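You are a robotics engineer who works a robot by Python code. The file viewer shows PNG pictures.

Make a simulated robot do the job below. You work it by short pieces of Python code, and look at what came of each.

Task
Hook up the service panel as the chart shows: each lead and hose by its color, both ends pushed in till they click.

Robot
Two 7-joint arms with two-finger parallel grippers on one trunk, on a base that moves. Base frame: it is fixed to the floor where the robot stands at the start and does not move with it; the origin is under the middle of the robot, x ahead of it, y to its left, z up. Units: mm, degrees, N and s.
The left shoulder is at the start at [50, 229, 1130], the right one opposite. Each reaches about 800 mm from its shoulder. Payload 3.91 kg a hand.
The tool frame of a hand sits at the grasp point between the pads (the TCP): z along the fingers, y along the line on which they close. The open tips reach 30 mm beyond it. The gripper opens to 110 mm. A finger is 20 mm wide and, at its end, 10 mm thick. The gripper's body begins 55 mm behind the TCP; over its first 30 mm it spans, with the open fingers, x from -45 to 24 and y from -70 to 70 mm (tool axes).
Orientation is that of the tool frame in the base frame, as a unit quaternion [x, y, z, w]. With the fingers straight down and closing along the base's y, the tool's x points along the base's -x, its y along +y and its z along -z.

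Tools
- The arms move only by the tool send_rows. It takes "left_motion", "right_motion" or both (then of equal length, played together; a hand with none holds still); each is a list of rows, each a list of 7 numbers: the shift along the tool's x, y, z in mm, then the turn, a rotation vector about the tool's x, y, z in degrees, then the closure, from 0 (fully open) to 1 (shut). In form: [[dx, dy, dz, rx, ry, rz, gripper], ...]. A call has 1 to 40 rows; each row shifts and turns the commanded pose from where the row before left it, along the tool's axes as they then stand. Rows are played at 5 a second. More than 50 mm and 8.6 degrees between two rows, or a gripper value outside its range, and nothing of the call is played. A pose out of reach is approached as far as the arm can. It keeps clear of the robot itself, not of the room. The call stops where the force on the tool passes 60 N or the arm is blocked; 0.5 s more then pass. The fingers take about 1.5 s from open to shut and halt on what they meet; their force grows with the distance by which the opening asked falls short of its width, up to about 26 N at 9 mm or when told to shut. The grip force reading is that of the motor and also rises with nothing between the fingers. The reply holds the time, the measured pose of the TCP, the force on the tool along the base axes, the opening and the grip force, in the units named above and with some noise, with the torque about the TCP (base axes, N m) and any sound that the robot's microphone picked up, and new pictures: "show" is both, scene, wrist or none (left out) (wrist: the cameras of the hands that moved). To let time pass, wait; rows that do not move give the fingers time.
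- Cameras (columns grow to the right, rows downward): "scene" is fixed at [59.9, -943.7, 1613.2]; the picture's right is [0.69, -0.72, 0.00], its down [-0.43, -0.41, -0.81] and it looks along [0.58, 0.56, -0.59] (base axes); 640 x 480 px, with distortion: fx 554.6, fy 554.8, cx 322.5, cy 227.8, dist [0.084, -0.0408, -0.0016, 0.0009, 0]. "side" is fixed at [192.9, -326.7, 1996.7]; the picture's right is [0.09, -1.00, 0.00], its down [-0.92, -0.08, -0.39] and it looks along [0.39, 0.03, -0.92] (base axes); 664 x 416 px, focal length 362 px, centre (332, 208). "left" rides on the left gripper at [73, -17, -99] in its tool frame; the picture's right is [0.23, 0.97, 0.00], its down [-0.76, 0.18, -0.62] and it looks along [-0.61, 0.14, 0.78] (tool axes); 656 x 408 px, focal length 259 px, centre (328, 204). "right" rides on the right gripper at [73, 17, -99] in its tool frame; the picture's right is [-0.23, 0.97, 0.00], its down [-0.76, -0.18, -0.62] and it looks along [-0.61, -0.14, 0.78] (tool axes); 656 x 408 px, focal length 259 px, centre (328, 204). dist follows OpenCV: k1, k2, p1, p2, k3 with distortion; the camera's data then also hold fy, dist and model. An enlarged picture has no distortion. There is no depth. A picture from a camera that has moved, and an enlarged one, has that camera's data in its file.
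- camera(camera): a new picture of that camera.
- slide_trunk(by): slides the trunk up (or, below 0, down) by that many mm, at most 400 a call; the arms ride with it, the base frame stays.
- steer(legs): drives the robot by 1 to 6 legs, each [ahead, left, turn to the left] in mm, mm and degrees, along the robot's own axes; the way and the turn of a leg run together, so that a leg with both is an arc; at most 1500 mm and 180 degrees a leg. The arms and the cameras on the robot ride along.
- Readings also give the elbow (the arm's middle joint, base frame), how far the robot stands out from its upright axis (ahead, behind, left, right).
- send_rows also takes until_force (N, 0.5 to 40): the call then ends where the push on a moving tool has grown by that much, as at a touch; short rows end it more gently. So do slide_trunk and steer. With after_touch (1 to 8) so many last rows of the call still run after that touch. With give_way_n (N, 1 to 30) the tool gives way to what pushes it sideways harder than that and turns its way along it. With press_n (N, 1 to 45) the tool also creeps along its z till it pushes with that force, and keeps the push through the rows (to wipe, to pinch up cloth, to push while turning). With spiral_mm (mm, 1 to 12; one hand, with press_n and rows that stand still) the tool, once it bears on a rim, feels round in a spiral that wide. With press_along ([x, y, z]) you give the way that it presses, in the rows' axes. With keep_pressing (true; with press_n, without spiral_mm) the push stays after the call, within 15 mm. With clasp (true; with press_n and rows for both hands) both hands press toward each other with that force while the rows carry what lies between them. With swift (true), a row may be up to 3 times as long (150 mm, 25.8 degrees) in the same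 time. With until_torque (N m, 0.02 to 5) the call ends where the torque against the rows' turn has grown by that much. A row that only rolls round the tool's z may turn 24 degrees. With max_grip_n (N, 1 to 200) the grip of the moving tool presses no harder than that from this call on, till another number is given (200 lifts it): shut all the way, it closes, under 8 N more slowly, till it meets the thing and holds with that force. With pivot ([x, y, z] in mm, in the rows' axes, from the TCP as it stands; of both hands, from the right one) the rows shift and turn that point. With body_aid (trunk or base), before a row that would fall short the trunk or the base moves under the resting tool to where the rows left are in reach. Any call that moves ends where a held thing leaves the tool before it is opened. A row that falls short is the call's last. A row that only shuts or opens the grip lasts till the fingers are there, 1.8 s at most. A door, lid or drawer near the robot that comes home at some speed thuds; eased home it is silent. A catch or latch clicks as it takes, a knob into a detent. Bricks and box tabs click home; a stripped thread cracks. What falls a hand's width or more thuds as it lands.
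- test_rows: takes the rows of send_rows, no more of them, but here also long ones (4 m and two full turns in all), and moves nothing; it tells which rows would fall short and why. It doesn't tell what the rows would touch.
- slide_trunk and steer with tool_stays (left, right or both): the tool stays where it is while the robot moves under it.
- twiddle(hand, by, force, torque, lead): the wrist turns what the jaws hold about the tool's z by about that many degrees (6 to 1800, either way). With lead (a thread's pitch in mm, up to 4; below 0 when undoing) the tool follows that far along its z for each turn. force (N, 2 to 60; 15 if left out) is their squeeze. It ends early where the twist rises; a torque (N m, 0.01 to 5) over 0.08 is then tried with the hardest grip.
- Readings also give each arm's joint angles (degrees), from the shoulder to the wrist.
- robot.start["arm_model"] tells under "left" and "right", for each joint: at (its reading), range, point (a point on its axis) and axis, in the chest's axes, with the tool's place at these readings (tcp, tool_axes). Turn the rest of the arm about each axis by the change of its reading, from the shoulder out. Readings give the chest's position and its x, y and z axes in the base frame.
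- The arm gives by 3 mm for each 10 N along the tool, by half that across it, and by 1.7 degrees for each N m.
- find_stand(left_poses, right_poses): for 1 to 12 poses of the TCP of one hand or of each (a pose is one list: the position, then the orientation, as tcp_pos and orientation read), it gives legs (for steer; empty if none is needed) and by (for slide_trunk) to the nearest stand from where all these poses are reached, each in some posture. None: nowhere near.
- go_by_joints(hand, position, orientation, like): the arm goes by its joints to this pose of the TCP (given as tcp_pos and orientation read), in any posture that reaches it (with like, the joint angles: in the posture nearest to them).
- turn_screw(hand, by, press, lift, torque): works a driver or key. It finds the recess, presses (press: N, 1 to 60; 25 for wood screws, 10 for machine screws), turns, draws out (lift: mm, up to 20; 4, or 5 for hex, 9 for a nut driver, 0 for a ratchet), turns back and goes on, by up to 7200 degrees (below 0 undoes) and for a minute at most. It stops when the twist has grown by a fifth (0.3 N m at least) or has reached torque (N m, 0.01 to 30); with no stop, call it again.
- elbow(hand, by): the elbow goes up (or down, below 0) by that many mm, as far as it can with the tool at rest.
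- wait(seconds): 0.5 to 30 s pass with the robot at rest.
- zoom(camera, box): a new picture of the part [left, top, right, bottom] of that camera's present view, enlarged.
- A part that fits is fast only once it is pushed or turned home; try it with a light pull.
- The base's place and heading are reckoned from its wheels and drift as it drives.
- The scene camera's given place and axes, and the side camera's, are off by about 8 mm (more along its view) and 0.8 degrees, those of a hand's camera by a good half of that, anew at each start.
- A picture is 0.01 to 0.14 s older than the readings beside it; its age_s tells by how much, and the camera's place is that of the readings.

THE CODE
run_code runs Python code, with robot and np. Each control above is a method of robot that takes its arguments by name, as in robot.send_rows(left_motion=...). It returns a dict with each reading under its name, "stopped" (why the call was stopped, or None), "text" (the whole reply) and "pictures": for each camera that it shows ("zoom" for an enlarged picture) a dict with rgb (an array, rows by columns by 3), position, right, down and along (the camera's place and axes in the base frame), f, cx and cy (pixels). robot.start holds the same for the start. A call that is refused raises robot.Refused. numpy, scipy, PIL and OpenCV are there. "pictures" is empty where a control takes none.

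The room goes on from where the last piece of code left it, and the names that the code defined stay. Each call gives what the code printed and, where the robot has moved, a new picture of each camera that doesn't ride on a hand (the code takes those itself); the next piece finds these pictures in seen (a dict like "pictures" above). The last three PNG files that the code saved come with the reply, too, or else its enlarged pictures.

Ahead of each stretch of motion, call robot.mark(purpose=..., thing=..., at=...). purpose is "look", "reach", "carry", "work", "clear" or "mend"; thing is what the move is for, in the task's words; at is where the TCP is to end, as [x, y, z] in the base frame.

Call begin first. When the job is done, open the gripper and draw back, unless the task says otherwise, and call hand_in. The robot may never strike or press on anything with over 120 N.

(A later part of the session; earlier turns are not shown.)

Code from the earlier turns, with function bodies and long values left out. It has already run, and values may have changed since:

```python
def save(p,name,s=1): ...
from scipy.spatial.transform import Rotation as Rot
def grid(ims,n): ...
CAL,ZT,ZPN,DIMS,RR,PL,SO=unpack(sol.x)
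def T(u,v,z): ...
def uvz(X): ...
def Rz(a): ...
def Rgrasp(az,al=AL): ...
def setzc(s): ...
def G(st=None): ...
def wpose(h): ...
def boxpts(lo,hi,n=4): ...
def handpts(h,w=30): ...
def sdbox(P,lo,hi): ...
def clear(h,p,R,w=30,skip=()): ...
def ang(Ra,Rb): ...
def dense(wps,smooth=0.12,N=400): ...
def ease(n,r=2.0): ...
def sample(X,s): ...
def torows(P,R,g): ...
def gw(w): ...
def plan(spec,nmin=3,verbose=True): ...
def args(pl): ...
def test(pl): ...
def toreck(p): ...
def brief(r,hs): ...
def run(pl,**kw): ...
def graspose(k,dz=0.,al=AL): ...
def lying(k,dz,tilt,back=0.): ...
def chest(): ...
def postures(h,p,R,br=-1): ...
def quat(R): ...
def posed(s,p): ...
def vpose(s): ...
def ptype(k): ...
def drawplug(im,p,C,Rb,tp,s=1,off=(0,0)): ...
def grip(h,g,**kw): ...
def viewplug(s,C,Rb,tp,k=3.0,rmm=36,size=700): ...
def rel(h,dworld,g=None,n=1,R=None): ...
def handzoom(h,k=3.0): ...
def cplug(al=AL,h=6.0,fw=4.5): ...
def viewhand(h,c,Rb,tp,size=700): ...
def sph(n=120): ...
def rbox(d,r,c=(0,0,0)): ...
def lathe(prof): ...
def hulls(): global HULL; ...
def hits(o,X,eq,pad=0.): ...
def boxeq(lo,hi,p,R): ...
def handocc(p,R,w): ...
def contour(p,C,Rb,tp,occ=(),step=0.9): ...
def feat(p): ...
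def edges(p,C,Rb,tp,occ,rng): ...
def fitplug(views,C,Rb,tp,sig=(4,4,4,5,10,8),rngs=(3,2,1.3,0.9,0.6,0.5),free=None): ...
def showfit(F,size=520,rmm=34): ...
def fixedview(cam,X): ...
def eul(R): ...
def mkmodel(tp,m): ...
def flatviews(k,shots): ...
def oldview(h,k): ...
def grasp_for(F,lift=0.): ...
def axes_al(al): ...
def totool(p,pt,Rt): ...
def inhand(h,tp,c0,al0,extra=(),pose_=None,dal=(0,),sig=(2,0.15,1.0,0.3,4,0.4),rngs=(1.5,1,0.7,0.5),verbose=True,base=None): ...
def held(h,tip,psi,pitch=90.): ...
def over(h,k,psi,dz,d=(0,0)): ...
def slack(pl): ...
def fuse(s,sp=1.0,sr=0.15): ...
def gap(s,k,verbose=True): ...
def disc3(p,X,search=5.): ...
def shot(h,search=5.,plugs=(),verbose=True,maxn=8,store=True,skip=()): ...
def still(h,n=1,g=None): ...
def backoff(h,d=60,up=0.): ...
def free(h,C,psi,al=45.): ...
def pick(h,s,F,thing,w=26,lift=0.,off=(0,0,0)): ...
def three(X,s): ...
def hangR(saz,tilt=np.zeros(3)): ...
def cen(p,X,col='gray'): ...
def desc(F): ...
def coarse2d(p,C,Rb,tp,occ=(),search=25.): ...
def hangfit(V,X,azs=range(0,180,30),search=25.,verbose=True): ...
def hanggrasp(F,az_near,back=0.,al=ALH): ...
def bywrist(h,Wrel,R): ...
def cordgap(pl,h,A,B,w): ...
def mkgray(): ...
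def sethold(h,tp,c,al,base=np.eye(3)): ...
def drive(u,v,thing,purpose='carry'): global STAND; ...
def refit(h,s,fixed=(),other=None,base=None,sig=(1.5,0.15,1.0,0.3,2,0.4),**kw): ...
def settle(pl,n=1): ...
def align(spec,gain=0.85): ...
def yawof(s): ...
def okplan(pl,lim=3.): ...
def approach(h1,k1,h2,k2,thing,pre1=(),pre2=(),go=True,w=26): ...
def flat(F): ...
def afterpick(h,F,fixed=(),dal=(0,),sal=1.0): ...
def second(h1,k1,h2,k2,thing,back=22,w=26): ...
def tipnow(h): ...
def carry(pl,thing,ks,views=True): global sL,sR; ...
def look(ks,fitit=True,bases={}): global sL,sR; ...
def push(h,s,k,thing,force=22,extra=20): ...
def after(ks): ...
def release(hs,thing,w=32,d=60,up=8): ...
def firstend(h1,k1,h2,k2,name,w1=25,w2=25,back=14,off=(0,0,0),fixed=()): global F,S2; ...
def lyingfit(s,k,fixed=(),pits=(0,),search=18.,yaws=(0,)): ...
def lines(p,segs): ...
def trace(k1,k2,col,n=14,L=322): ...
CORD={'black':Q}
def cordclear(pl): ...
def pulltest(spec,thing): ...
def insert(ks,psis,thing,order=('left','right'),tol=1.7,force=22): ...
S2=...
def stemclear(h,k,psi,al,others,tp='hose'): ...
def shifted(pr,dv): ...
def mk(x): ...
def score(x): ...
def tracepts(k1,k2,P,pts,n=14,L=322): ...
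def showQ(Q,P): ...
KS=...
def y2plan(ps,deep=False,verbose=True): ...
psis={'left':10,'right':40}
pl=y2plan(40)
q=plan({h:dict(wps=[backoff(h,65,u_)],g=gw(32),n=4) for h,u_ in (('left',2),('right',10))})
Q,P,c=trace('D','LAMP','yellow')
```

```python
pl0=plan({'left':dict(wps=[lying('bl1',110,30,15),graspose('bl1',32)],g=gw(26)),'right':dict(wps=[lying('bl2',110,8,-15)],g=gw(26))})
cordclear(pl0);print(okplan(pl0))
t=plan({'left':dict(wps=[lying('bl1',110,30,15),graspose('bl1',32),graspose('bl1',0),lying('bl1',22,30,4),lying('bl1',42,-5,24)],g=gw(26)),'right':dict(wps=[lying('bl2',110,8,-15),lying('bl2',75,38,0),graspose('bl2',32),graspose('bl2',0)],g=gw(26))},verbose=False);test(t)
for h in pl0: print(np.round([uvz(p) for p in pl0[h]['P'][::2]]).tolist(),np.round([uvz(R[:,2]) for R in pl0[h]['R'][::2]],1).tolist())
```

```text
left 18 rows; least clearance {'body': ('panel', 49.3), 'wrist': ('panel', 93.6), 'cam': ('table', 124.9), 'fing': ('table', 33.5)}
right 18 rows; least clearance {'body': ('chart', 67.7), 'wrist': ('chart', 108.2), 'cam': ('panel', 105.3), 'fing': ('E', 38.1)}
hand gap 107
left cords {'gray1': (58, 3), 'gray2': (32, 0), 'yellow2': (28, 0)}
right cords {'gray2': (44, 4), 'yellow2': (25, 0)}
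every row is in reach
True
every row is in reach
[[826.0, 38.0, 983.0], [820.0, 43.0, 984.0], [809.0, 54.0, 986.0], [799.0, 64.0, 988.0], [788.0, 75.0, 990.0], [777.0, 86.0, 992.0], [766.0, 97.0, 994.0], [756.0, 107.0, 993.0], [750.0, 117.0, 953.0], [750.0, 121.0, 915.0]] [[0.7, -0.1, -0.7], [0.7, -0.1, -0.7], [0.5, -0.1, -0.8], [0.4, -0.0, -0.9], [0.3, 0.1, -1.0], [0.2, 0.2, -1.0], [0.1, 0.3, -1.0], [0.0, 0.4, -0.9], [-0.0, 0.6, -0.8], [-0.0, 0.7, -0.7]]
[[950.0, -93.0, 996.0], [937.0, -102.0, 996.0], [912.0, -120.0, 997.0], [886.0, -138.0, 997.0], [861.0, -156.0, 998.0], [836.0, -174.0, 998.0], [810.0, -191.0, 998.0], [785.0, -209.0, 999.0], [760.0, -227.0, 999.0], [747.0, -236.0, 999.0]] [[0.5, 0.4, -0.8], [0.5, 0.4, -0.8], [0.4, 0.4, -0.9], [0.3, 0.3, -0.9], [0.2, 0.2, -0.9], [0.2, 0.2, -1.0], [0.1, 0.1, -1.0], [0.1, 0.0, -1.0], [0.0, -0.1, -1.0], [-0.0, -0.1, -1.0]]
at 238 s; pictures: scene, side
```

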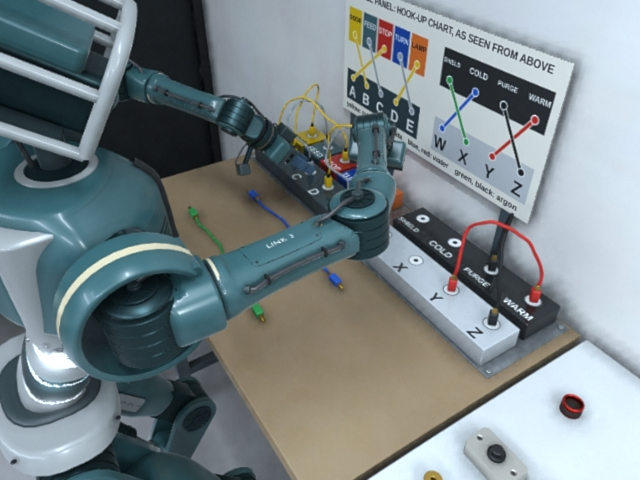

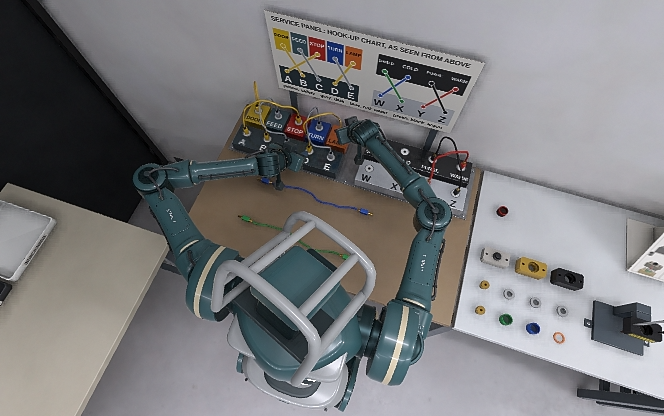

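```python
robot.mark(purpose='reach',thing='blue hose',at=toreck(pl0['left']['P'][-1]));r=run(settle(pl0))
if r['stopped'] is None:
    ok=firstend('left','bl1','right','bl2','blue hose',26,26,back=24);print(ok)
```

```text
t: 242.2 | left joints allow a turn about the tool's z of: [150.0, -200.0] | right joints allow a turn about the tool's z of: [210.0, -150.0] | stops so far: 2
   left uvz [746.95 124.01 913.72] F [0.51 0.02 0.2 ] T [-0.   -0.02  0.  ] w 25.8 0.0 q [102, 35, -122, 102, 76, -104, -24]
   right uvz [ 748.52 -237.37  999.12] F [-0.53  0.49 -0.2 ] T [ 0.02 -0.    0.01] w 26.0 0.0 q [105, 21, -100, 95, 101, -92, -16]
   off left [-2.11  1.8  -1.15] 0.14
   off right [ 1.65 -1.42 -1.53] 0.28
bl1 [749.88 139.72 860.56] [89.93 -0.48  2.61] [-0. -0.] [1.0]
{'body': ('panel', 32.0), 'wrist': ('panel', 69.4), 'cam': ('panel', 120.1), 'fing': ('table', 2.3)}
t: 243.9 | left joints allow a turn about the tool's z of: [150.0, -200.0] | stops so far: 2
   left uvz [752.02 118.63 881.72] F [0.41 0.41 0.1 ] T [-0.04 -0.01  0.03] w 25.8 0.1 q [98, 33, -123, 99, 74, -102, -23]
   off left [ 1.93 -1.98 -1.65] 0.22
t: 244.4 | left joints allow a turn about the tool's z of: [150.0, -200.0] | stops so far: 2
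   left uvz [752.12 118.65 881.82] F [-0.53  0.49  0.  ] T [0.02 0.01 0.01] w 13.9 25.9 q [98, 33, -123, 99, 74, -102, -23]
expected [-1.26 -1.97 30.46] 45.1
left c [-0.81  0.04 30.54] alpha 45.2 ay 0.002 tip [20.46  0.09 51.7 ] sd [0.29 0.63 0.65] shift [0.04 0.01] [1.0]
left 10 rows; least clearance {'body': ('panel', 31.4), 'wrist': ('panel', 71.7), 'cam': ('panel', 121.6), 'fing': ('table', 3.4)}
right 10 rows; least clearance {'body': ('panel', 50.4), 'wrist': ('panel', 94.2), 'cam': ('panel', 144.3), 'fing': ('table', 33.5)}
hand gap 101
every row is in reach
t: 246.8 | left joints allow a turn about the tool's z of: [120.0, -220.0] | right joints allow a turn about the tool's z of: [190.0, -150.0] | stops so far: 2
   left uvz [749.91 118.44 933.32] F [-0.33  0.95  0.2 ] T [0.01 0.01 0.  ] w 13.9 25.7 q [101, 60, -106, 104, 98, -79, -49]
   right uvz [ 746.74 -202.35  914.82] F [-0.15 -0.24 -0.5 ] T [ 0.05 -0.02  0.02] w 26.0 0.1 q [99, -11, -120, 69, 100, -108, -15]
   off left [-0.21 -1.9   1.39] 0.45
   off right [-0.69  1.42 -0.02] 0.33
bl2 [ 748.03 -219.73  860.41] [-92.36  10.72   1.33] [-0.  0.] [1.0]
True
at 247 s; pictures: scene, side, b.png, a.png
```

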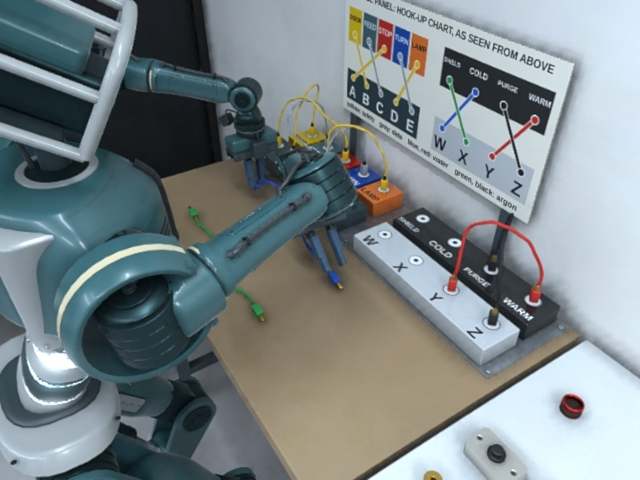

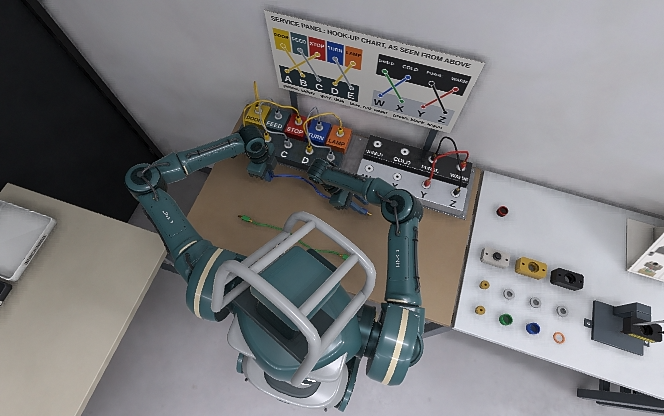

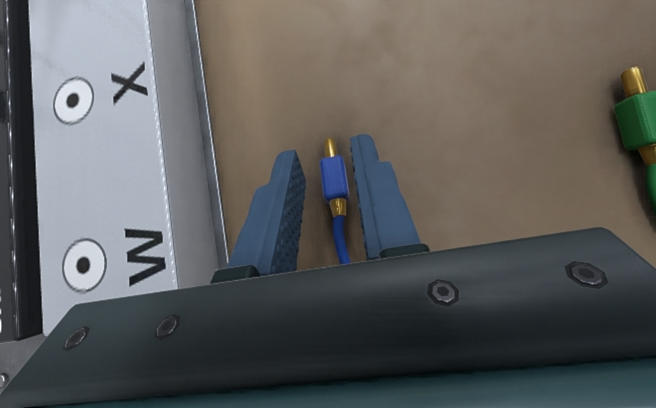

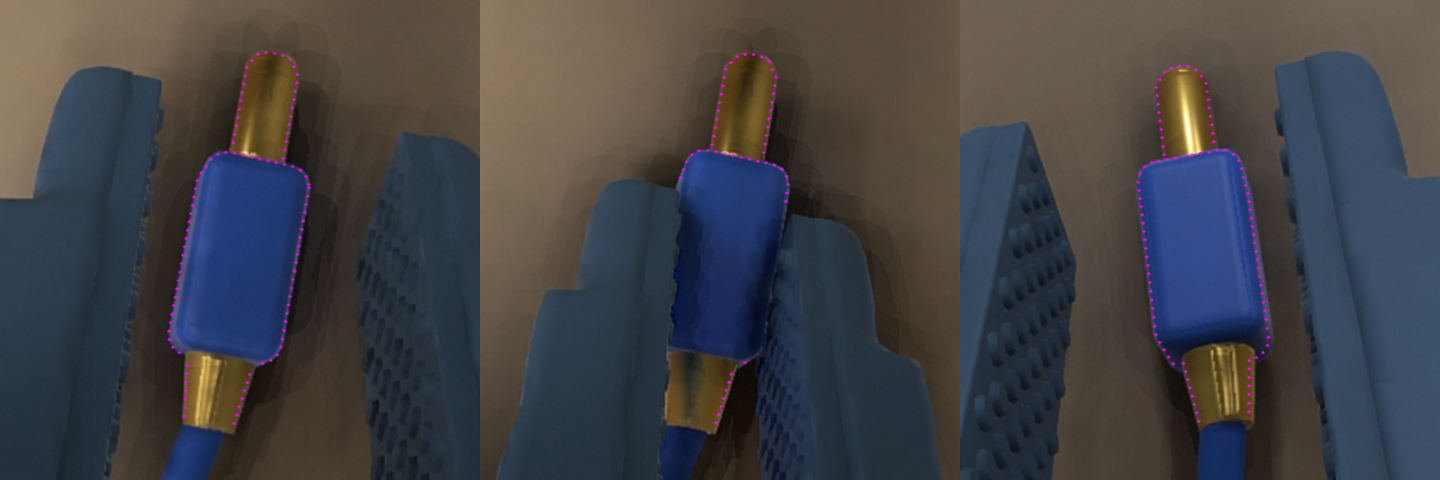

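```python
F=lyingfit(S2,'bl2',fixed=['scene'],pits=(0,7,14));save(grid(showfit(F,560),2),'a.png')
p,R=grasp_for(F,0.8);print(uvz(p),clear('right',p,R,26))
```

```text
bl2 [ 747.76 -219.11  862.55] [-92.03  12.53   1.36] [-0.   -0.   -0.3  -0.45] [1.0, 1.0]
[ 748.42 -200.48  883.41] {'body': ('panel', 31.5), 'wrist': ('panel', 68.1), 'cam': ('panel', 119.5), 'fing': ('table', 2.3)}
at 247 s; pictures: a.png
```

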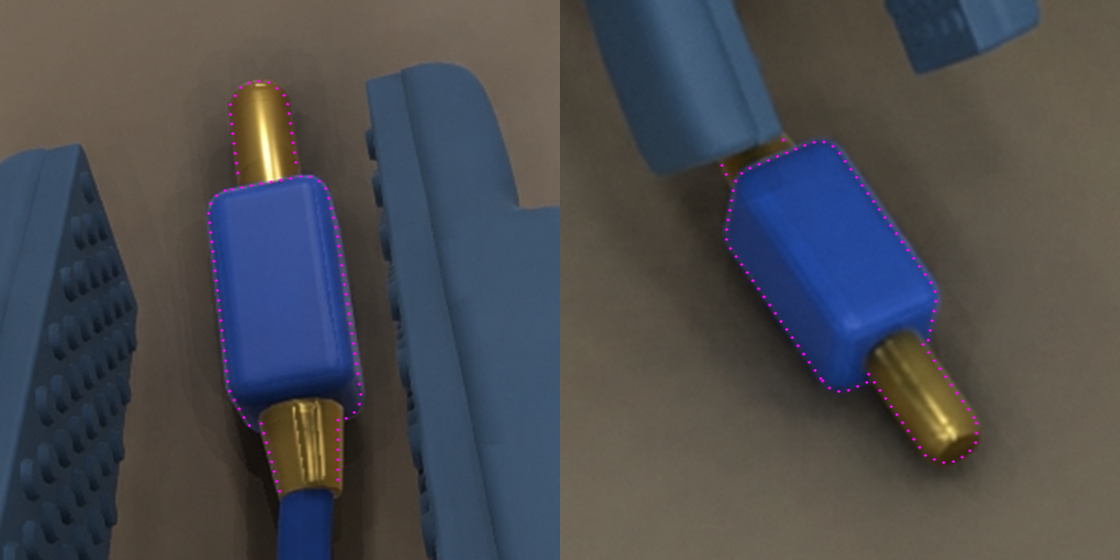

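```python
yaw=Rot.from_matrix(F['R']).as_euler('ZYX',degrees=True)[0];R=Rgrasp(yaw,55);p=F['C']-R@np.array([-1.5,0,29.])
cl=clear('right',p,R,26);print(cplug(),uvz(p),cl)
if cl['fing'][1]>2:
    pl=plan({'right':dict(start=fuse(S2),wps=[(p,R)],g=gw(26),n=4)},verbose=False)
    robot.mark(purpose='reach',thing='blue hose, right plug',at=toreck(p));r=run(pl,until_force=6)
    if r['stopped'] is None:
        grip('right',1.0);Fr=afterpick('right',F,['scene'],dal=(-3,0,3),sal=4);save(grid(showfit(Fr,560),2),'a.png')
print(tipnow('left'),tipnow('right'))
```

```text
[-2.58  0.   28.94] [ 748.31 -203.72  887.17] {'body': ('panel', 37.0), 'wrist': ('panel', 82.9), 'cam': ('panel', 129.7), 'fing': ('table', 4.0)}
t: 248.5 | right joints allow a turn about the tool's z of: [190.0, -150.0] | stops so far: 2
   right uvz [ 748.15 -203.97  886.52] F [ 0.73 -0.03 -0.8 ] T [ 0.01 -0.01  0.01] w 26.0 0.0 q [98, -5, -119, 74, 99, -98, -14]
   off right [ 0.77  0.11 -0.57] 0.61
t: 249.3 | right joints allow a turn about the tool's z of: [190.0, -150.0] | stops so far: 2
   right uvz [ 748.15 -203.97  886.62] F [-0.21  0.87 -0.2 ] T [ 0.02 -0.   -0.03] w 13.9 26.0 q [98, -5, -119, 74, 99, -98, -14]
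expected [-0.91  1.15 27.98] 42.8
right c [-0.96  0.04 27.66] alpha 41.7 ay 0.0 tip [18.98  0.05 50.07] sd [0.3  0.51 0.66] shift [-0.01 -0.02 -1.14  0.21] [1.0, 1.0]
[749.4  135.09 880.58] [ 747.63 -247.77  856.46]
at 249 s; pictures: scene, side, a.png
```

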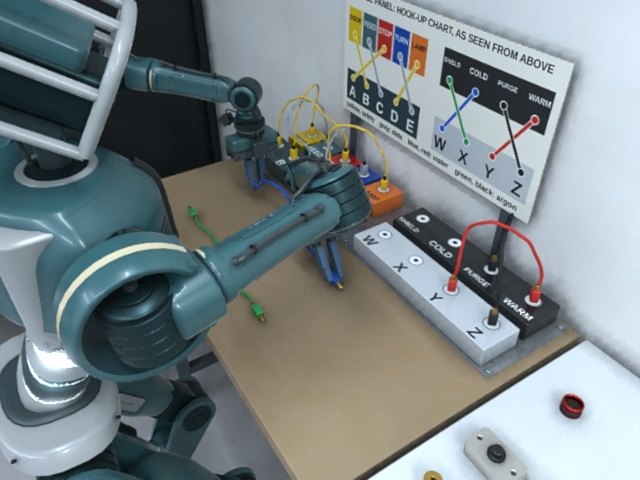

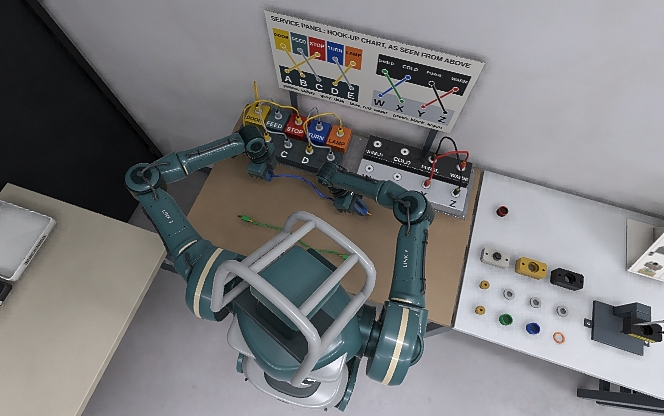

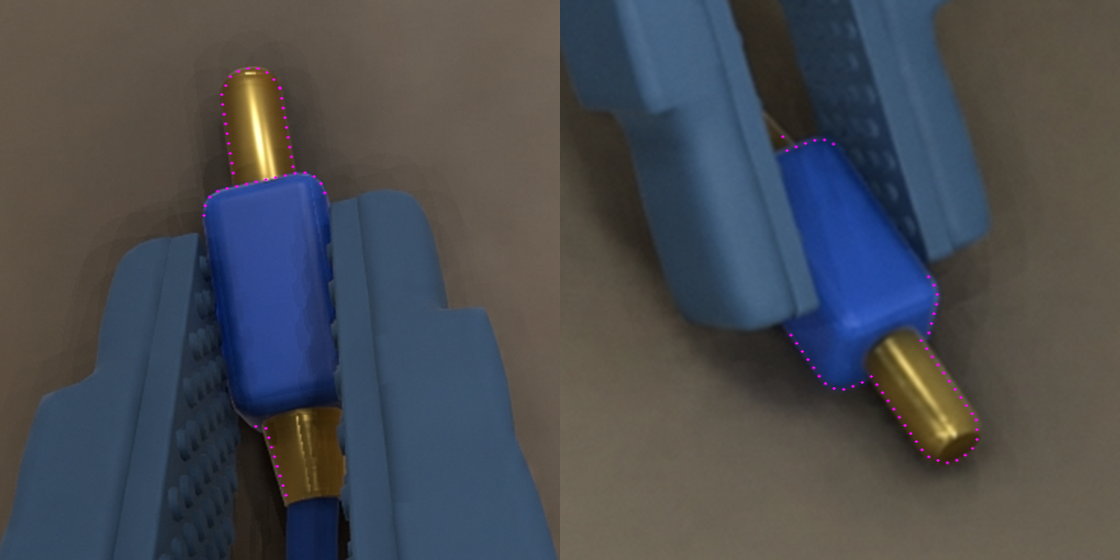

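```python
KS={'left':'W','right':'COLD'}
def blplan(pL,pR,deep=False,verbose=True):
    return plan({'left':dict(wps=[held('left',T(748,95,915),80,70),held('left',T(765,-40,935),50,88),held('left',T(830,-160,940),pL+4),held('left',T(885,-192,928),pL),over('left','W',pL,-30 if deep else 9)]),
         'right':dict(wps=[held('right',T(748,-240,900),88,40),held('right',T(790,-268,935),55,80),held('right',T(880,-285,945),pR+8),held('right',T(985,-294,935),pR),over('right','COLD',pR,-30 if deep else 10)])},verbose=verbose)
for pL,pR in ((30,0),(30,10),(30,20),(40,12)):
    print('---',pL,pR);q=blplan(pL,pR,True);test(q);cordclear(q)
```

```text
--- 30 0
left 23 rows; least clearance {'body': ('panel', 42.7), 'wrist': ('panel', 84.1), 'cam': ('table', 60.2), 'fing': ('panel', -7.3)}
right 23 rows; least clearance {'body': ('panel', 39.8), 'wrist': ('Y', 71.6), 'cam': ('panel', 22.0), 'fing': ('panel', -9.0)}
hand gap 44
every row is in reach
left cords {'gray1': (58, 0)}
right cords {'red': (38, 22)}
--- 30 10
left 22 rows; least clearance {'body': ('panel', 42.7), 'wrist': ('panel', 84.1), 'cam': ('table', 60.2), 'fing': ('panel', -7.3)}
right 22 rows; least clearance {'body': ('Y', 34.6), 'wrist': ('Y', 58.9), 'cam': ('panel', 22.0), 'fing': ('panel', -9.0)}
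hand gap 59
every row is in reach
left cords {'gray1': (58, 0)}
right cords {'black': (51, 22), 'red': (22, 21)}
--- 30 20
left 21 rows; least clearance {'body': ('panel', 42.7), 'wrist': ('panel', 84.1), 'cam': ('table', 60.2), 'fing': ('panel', -7.3)}
right 21 rows; least clearance {'body': ('PURGE', 37.3), 'wrist': ('Y', 47.1), 'cam': ('panel', 22.0), 'fing': ('panel', -9.0)}
hand gap 66
every row is in reach
left cords {'gray1': (58, 0)}
right cords {'black': (41, 21), 'red': (6, 19)}
--- 40 12
left 22 rows; least clearance {'body': ('E', 40.9), 'wrist': ('E', 75.5), 'cam': ('panel', 59.1), 'fing': ('panel', -7.3)}
right 22 rows; least clearance {'body': ('Y', 34.6), 'wrist': ('Y', 56.8), 'cam': ('panel', 22.0), 'fing': ('panel', -9.0)}
hand gap 63
every row is in reach
left cords {'gray1': (58, 0), 'gray2': (53, 22)}
right cords {'black': (49, 22), 'red': (19, 21)}
at 249 s; pictures: scene, side
```

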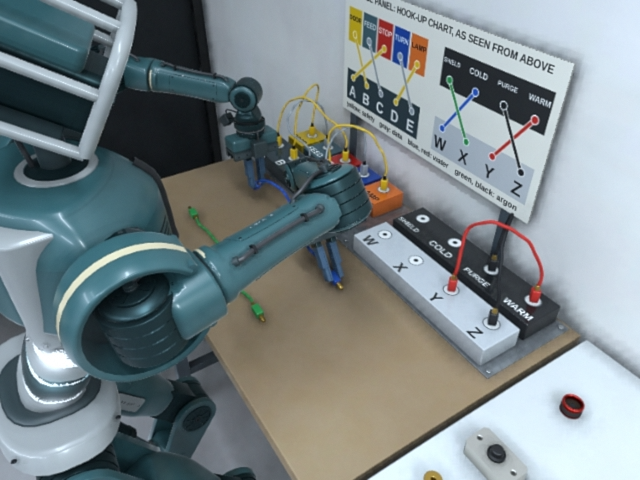

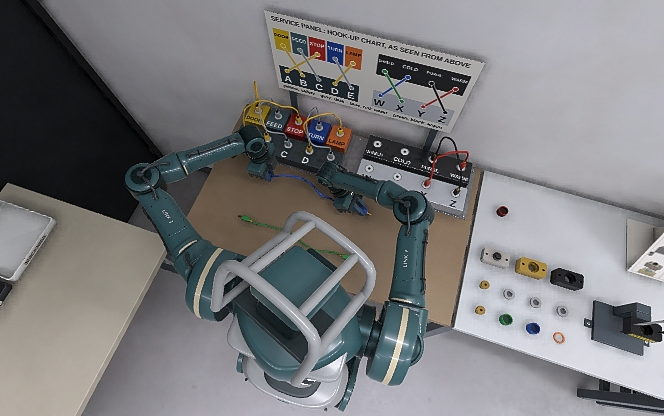

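```python
psis={'left':32,'right':5};pl=blplan(32,5);slack(pl);cordclear(pl)
if okplan(pl): carry(pl,'blue hose to W and COLD',KS)
```

```text
left 22 rows; least clearance {'body': ('E', 65.0), 'wrist': ('E', 113.4), 'cam': ('panel', 92.1), 'fing': ('panel', 31.7)}
right 22 rows; least clearance {'body': ('panel', 39.7), 'wrist': ('panel', 87.7), 'cam': ('panel', 62.0), 'fing': ('table', 7.4)}
hand gap 59
cable needed [305, 304, 300, 296, 292, 293, 293, 286, 280, 275, 271, 268, 263, 252, 235, 218, 200, 183, 172, 171, 175, 178, 179] pin clearance [4, 6, 15, 27, 39, 48, 52, 56, 61, 66, 64, 60, 56, 47, 42, 42, 44, 44, 40, 36, 29, 15, 9]
left cords {'gray1': (58, 0)}
right cords {'black': (59, 22), 'red': (30, 22)}
every row is in reach
t: 254.4 | left joints allow a turn about the tool's z of: [270.0, -180.0] | right joints allow a turn about the tool's z of: [180.0, -240.0] | stops so far: 2
   left uvz [ 873.94 -182.32  959.12] F [0.37 0.6  0.1 ] T [0.   0.   0.03] w 13.9 25.8 q [91, 23, -99, 94, 54, -48, 55]
   right uvz [ 976.14 -296.83  958.12] F [ 0.04 -1.02 -0.7 ] T [0.01 0.   0.03] w 13.8 25.6 q [94, 26, -104, 75, 61, -52, 59]
   off left [0.78 0.91 0.01] 0.34
   off right [-1.51 -1.03 -0.32] 0.22
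left W:1.004/1.0 X:1.005/1.0 SHIELD:1.005/1.0 LAMP:0.995/0.7 COLD:1.016/0.7 PURGE:1.003/0.6 
right COLD:0.999/0.9 SHIELD:0.997/1.0 PURGE:1.002/0.7 
left c [-0.72  0.04 30.6 ] alpha 45.5 ay 0.001 tip [20.7   0.07 51.61] sd [0.23 0.43 0.64] shift [0.04 0.  ] [1.0]
left W tip-socket [-0.04  0.89  9.26] axis [-0.35  0.01] seen
right c [-0.91 -0.01 27.61] alpha 42.1 ay 0.0 tip [19.2  -0.01 49.87] sd [0.27 0.43 0.62] shift [-0.01 -0.  ] [1.0]
right COLD tip-socket [-1.85 -1.29  9.32] axis [-0.5  -0.13] seen
at 254 s; pictures: scene, side, a.png, b.png
```

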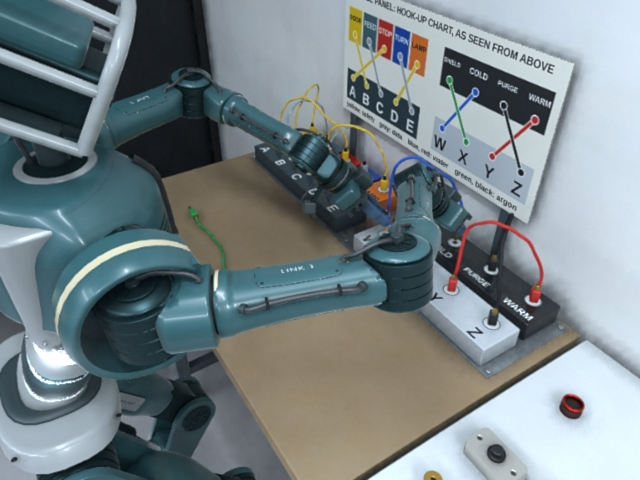

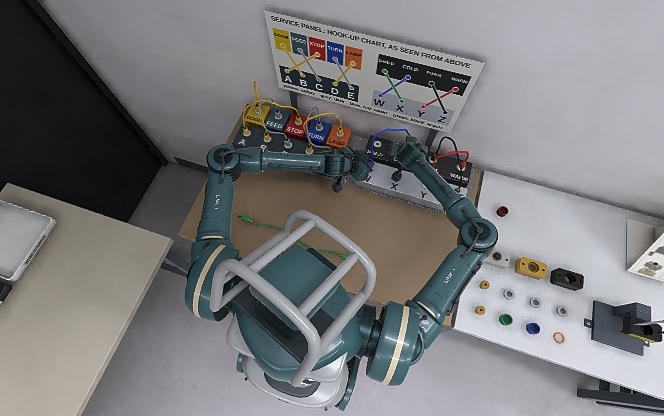

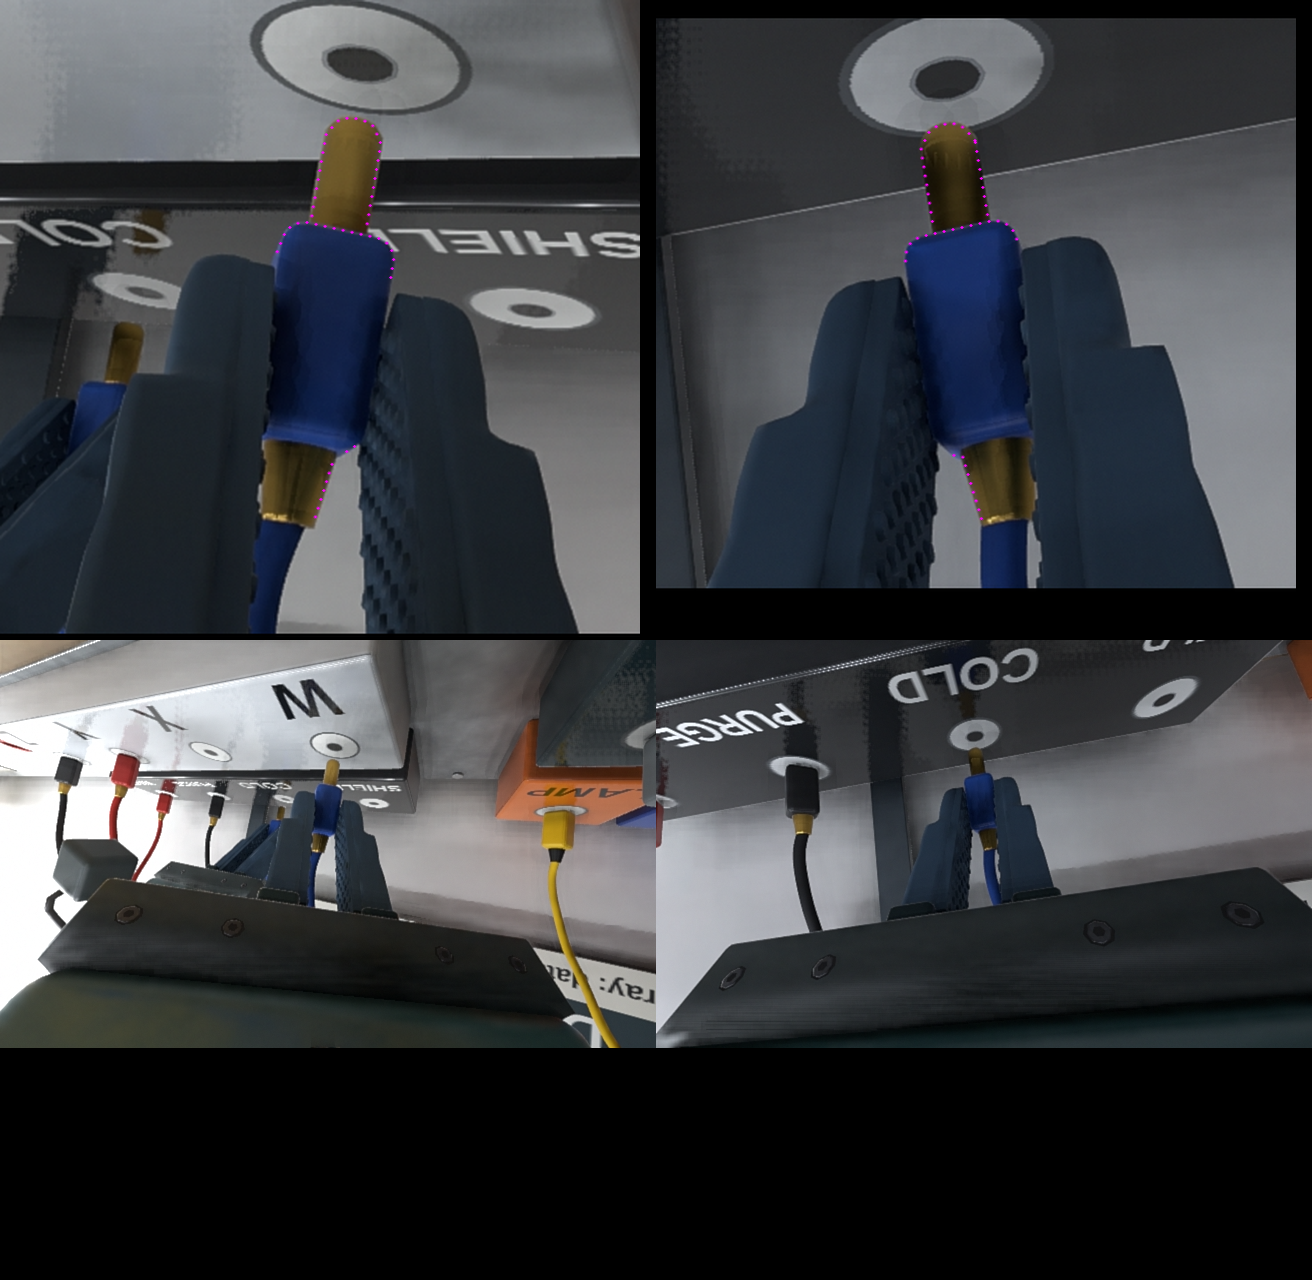

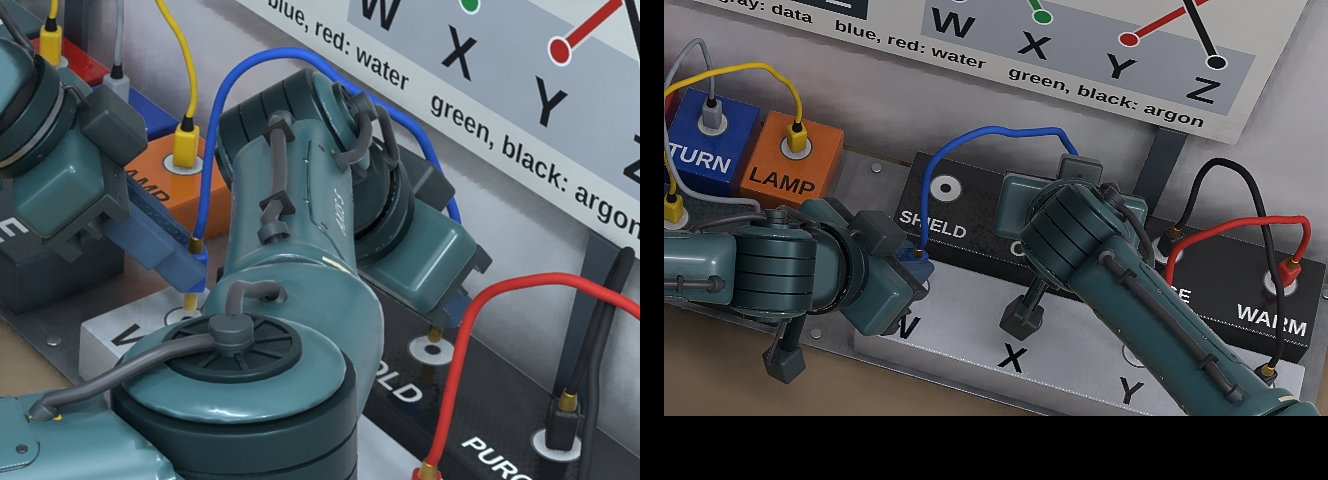

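```python
robot.mark(purpose='carry',thing='blue hose to W and COLD',at=toreck(over('left','W',32,4)[0]))
if insert(KS,psis,'blue hose',tol=2.4):
    pulltest(KS,'blue hose')
after(KS)
```

```text
left W tip-socket [-0.06  0.89  9.27] axis [-0.35  0.01] seen
t: 257.1 | left joints allow a turn about the tool's z of: [280.0, -180.0] | heard: snap | stops so far: 2 | stopped in row 11 (left hand): the force on the tool changed by as much as was asked; the commanded pose now lies on the row's line, as far along as the tool got
   left uvz [ 873.35 -183.08  932.18] F [-1.68  2.27  3.3 ] T [-0.02 -0.04  0.  ] w 13.9 25.5 q [87, 23, -100, 93, 49, -47, 57]
left W tip-socket [  0.2    0.14 -16.02] axis [0.7 0. ] NOT SEEN
right COLD tip-socket [-2.6  -1.26  9.52] axis [-0.6  -0.17] seen
t: 259.8 | right joints allow a turn about the tool's z of: [180.0, -240.0] | heard: snap | stops so far: 2 | stopped in row 11 (right hand): the force on the tool changed by as much as was asked; the commanded pose now lies on the row's line, as far along as the tool got
   right uvz [ 977.35 -296.32  933.18] F [-2.39 -1.61  2.5 ] T [-0.01 -0.05  0.01] w 13.8 26.1 q [90, 25, -104, 73, 57, -50, 61]
right COLD tip-socket [  0.71  -0.04 -16.27] axis [ 0.09 -0.22] seen
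t: 260.7 | left joints allow a turn about the tool's z of: [280.0, -180.0] | right joints allow a turn about the tool's z of: [180.0, -240.0] | stops so far: 2
   left uvz [ 873.79 -183.18  932.48] F [-0.39  0.32 -9.1 ] T [ 0.09  0.14 -0.06] w 13.9 25.9 q [87, 23, -99, 93, 50, -48, 56]
   right uvz [ 977.78 -296.42  932.48] F [-1.63 -0.91 -5.3 ] T [0.06 0.12 0.03] w 13.8 26.4 q [91, 25, -103, 73, 59, -51, 59]
left W tip-socket [  0.14  -0.03 -15.85] axis [-0.03  0.28] NOT SEEN
right COLD tip-socket [  0.62  -0.08 -16.1 ] axis [-0.85 -0.32] seen
at 261 s; pictures: scene, side, a.png
```

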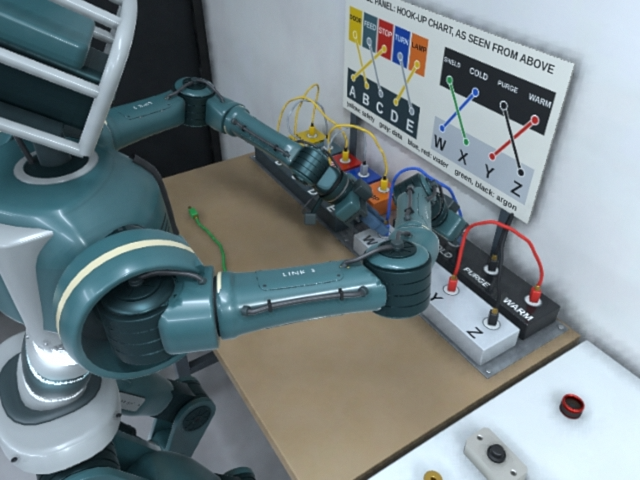

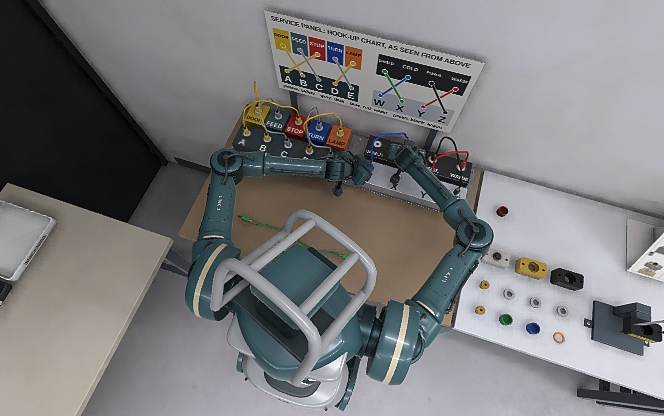

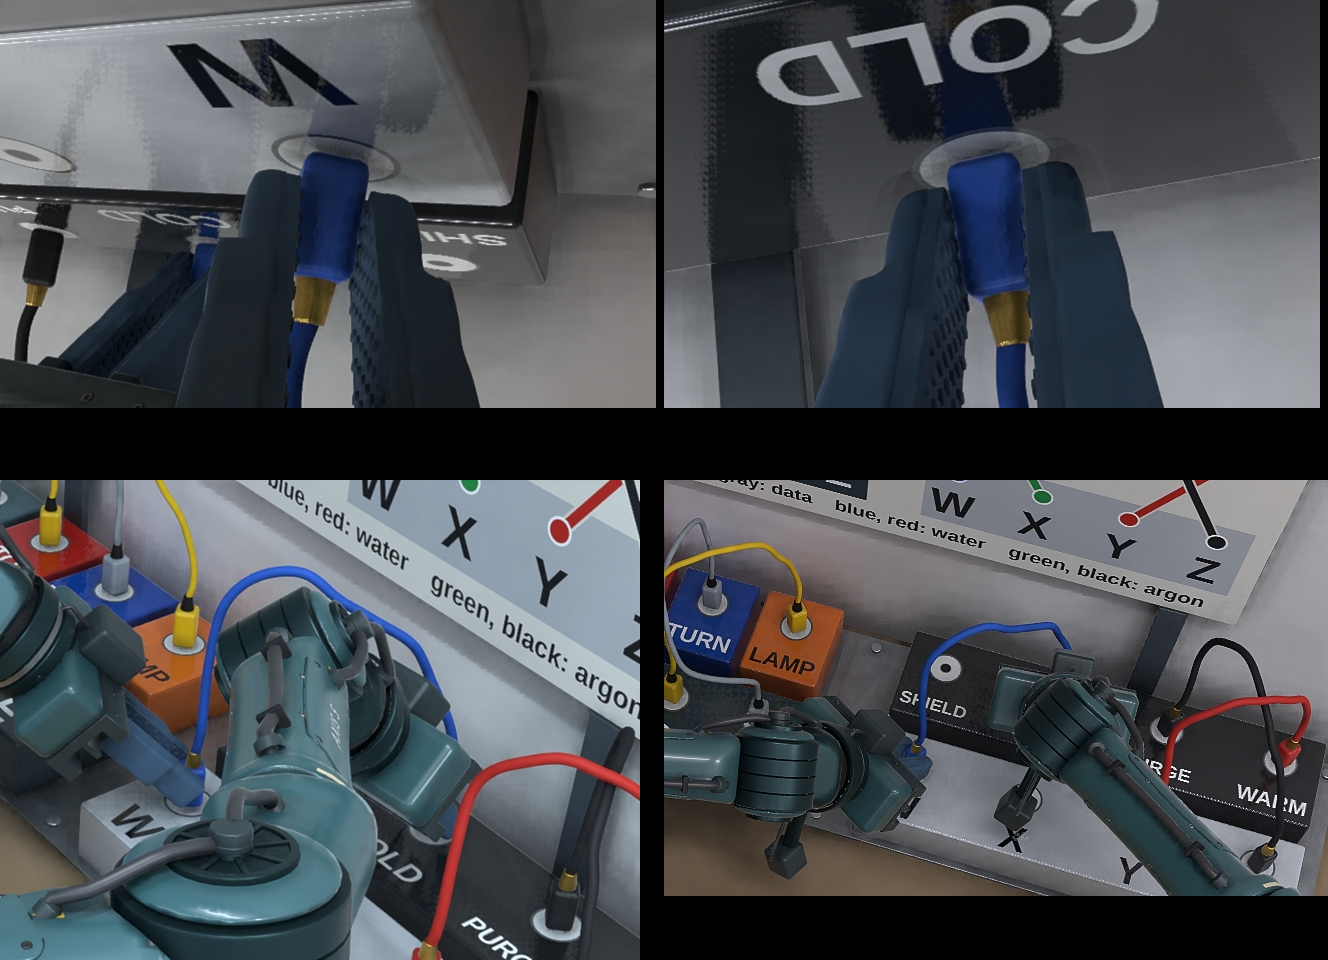

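```python
release(['left','right'],'blue hose',d=65,up={'left':4,'right':0})
Q,P,c=trace('W','COLD','blue');print(c,np.round([uvz(q) for q in Q]).tolist());showQ(Q,P);CORD['blue']=Q
pl0=plan({'left':dict(wps=[lying('gr1',110,30,15),graspose('gr1',32)],g=gw(26)),'right':dict(wps=[lying('gr2',110,8,-15)],g=gw(26))})
cordclear(pl0);print(okplan(pl0))
t=plan({'left':dict(wps=[lying('gr1',110,30,15),graspose('gr1',32),graspose('gr1',0),lying('gr1',22,30,4),lying('gr1',42,-5,24)],g=gw(26)),'right':dict(wps=[lying('gr2',110,8,-15),lying('gr2',75,38,0),graspose('gr2',32),graspose('gr2',0)],g=gw(26))},verbose=False);test(t)
```

```text
t: 263.2 | left joints allow a turn about the tool's z of: [280.0, -180.0] | right joints allow a turn about the tool's z of: [170.0, -250.0] | stops so far: 2
   left uvz [ 836.26 -158.23  987.18] F [ 0.24 -0.56  0.7 ] T [-0.02  0.03 -0.01] w 32.0 0.2 q [92, 30, -96, 106, 53, -54, 57]
   right uvz [ 935.07 -299.62  983.28] F [0.36 0.19 0.2 ] T [-0.    0.01  0.01] w 31.7 0.0 q [96, 32, -101, 88, 58, -59, 64]
   off left [1.55 0.85 4.99] 0.49
   off right [-0.3   0.24  1.32] 0.57
180.49334291913277 [[892.0, -195.0, 936.0], [892.0, -198.0, 958.0], [902.0, -195.0, 979.0], [917.0, -193.0, 998.0], [935.0, -198.0, 1014.0], [948.0, -208.0, 1031.0], [950.0, -225.0, 1046.0], [947.0, -246.0, 1053.0], [951.0, -268.0, 1051.0], [959.0, -284.0, 1039.0], [969.0, -292.0, 1020.0], [980.0, -294.0, 1001.0], [991.0, -295.0, 981.0], [997.0, -295.0, 959.0], [997.0, -295.0, 936.0]]
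left 17 rows; least clearance {'body': ('table', 68.9), 'wrist': ('table', 109.9), 'cam': ('table', 129.7), 'fing': ('table', 33.5)}
right 17 rows; least clearance {'body': ('Y', 74.3), 'wrist': ('Y', 126.1), 'cam': ('panel', 96.5), 'fing': ('COLD', 41.0)}
hand gap 71
left cords {'blue': (25, 0)}
right cords {'red': (32, 0), 'blue': (21, 0)}
every row is in reach
True
every row is in reach
at 263 s; pictures: scene, side, a.png
```

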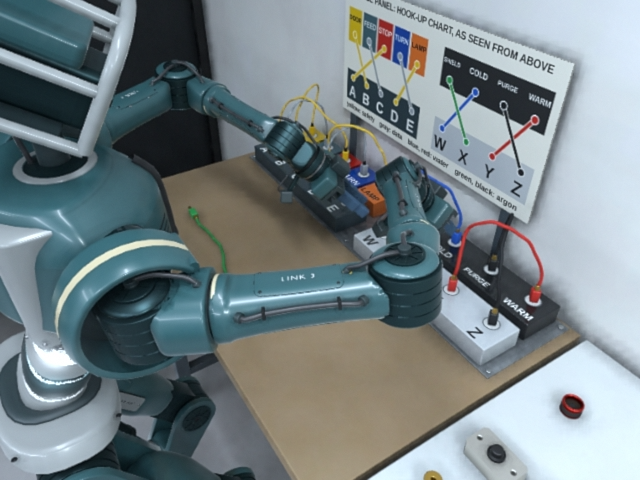

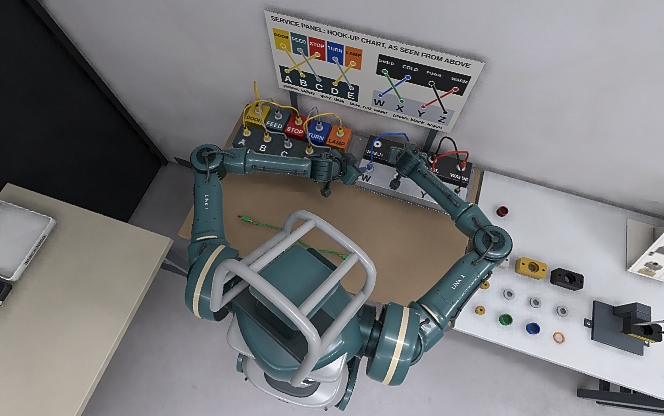

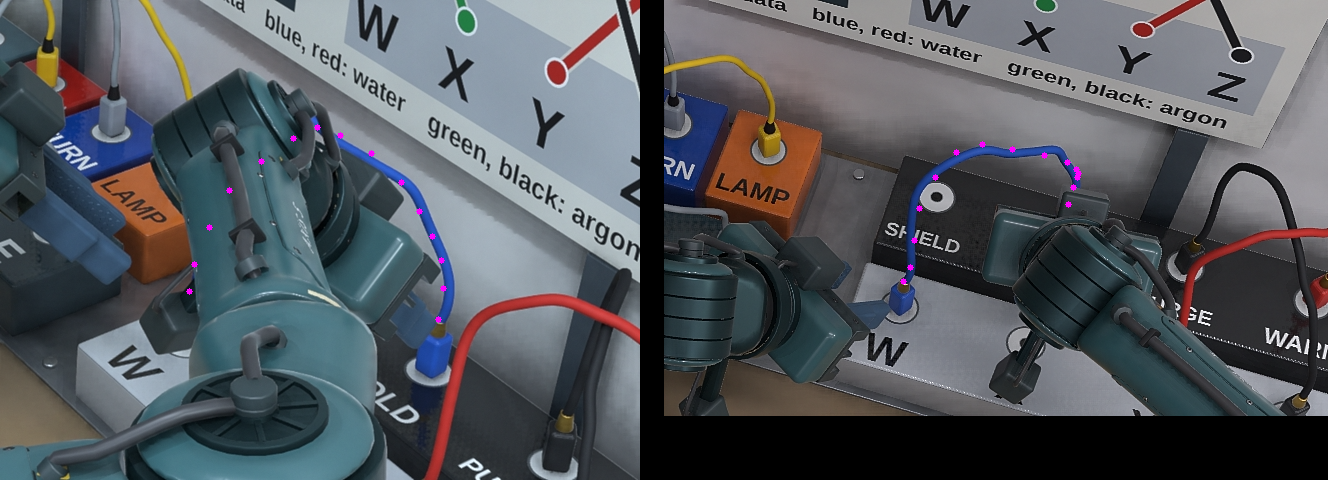

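```python
robot.mark(purpose='reach',thing='green hose',at=toreck(pl0['left']['P'][-1]));r=run(settle(pl0))
if r['stopped'] is None:
    ok=firstend('left','gr1','right','gr2','green hose',26,26,back=26);print(ok)
```

```text
t: 267.2 | left joints allow a turn about the tool's z of: [170.0, -170.0] | right joints allow a turn about the tool's z of: [200.0, -190.0] | stops so far: 2
   left uvz [593.59 127.67 915.78] F [ 0.36 -0.63 -0.4 ] T [-0.02  0.01 -0.02] w 26.0 0.0 q [105, 44, -127, 137, 77, -110, -1]
   right uvz [ 573.85 -230.54  999.58] F [-0.48  0.71  0.1 ] T [ 0.02  0.01 -0.02] w 25.7 0.1 q [109, 22, -95, 128, 108, -89, 18]
   off left [-2.32 -0.35  1.69] 0.37
   off right [-1.34 -2.4  -0.38] 0.61
gr1 [596.44 146.6  860.36] [86.84 -1.31  1.96] [-0.  0.] [1.0]
{'body': ('table', 37.7), 'wrist': ('table', 78.7), 'cam': ('table', 128.9), 'fing': ('table', 2.3)}
t: 268.9 | left joints allow a turn about the tool's z of: [170.0, -170.0] | stops so far: 2
   left uvz [597.29 128.54 882.68] F [ 0.03  0.32 -0.1 ] T [-0.01  0.02 -0.04] w 26.0 0.1 q [102, 42, -130, 134, 73, -106, 1]
   off left [ 0.87  0.6  -0.74] 0.15
t: 269.8 | left joints allow a turn about the tool's z of: [170.0, -170.0] | stops so far: 2
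   left uvz [597.19 128.52 882.68] F [ 0.53 -0.49  0.9 ] T [-0.02 -0.06  0.  ] w 13.9 25.9 q [102, 42, -130, 134, 73, -106, 0]
expected [-4.25 -0.02 27.93] 45.2
left c [-3.29 -0.01 28.42] alpha 45.6 ay -0.004 tip [18.16 -0.13 49.39] sd [0.27 0.61 0.68] shift [-0.01 -0.01] [1.0]
left 9 rows; least clearance {'body': ('table', 42.4), 'wrist': ('table', 84.7), 'cam': ('table', 133.5), 'fing': ('table', 4.3)}
right 9 rows; least clearance {'body': ('table', 68.9), 'wrist': ('table', 109.9), 'cam': ('table', 160.1), 'fing': ('table', 33.5)}
hand gap 98
every row is in reach
t: 272.0 | left joints allow a turn about the tool's z of: [130.0, -210.0] | right joints allow a turn about the tool's z of: [100.0, -190.0] | stops so far: 2
   left uvz [595.7  123.96 928.68] F [ 0.49  0.53 -0.8 ] T [ 0.03 -0.    0.03] w 13.8 26.1 q [114, 84, -119, 137, 91, -81, -41]
   right uvz [ 578.7  -195.8   914.18] F [-0.55  1.41  1.  ] T [-0.    0.01  0.03] w 25.7 0.0 q [105, -12, -116, 101, 115, -102, 18]
   off left [ 0.5  -2.   -2.52] 0.31
   off right [ 1.35  1.37 -0.11] 0.27
gr2 [ 578.08 -216.12  860.47] [-95.44  10.32   1.53] [-0.  0.] [1.0]
True
at 272 s; pictures: scene, side, b.png, a.png
```

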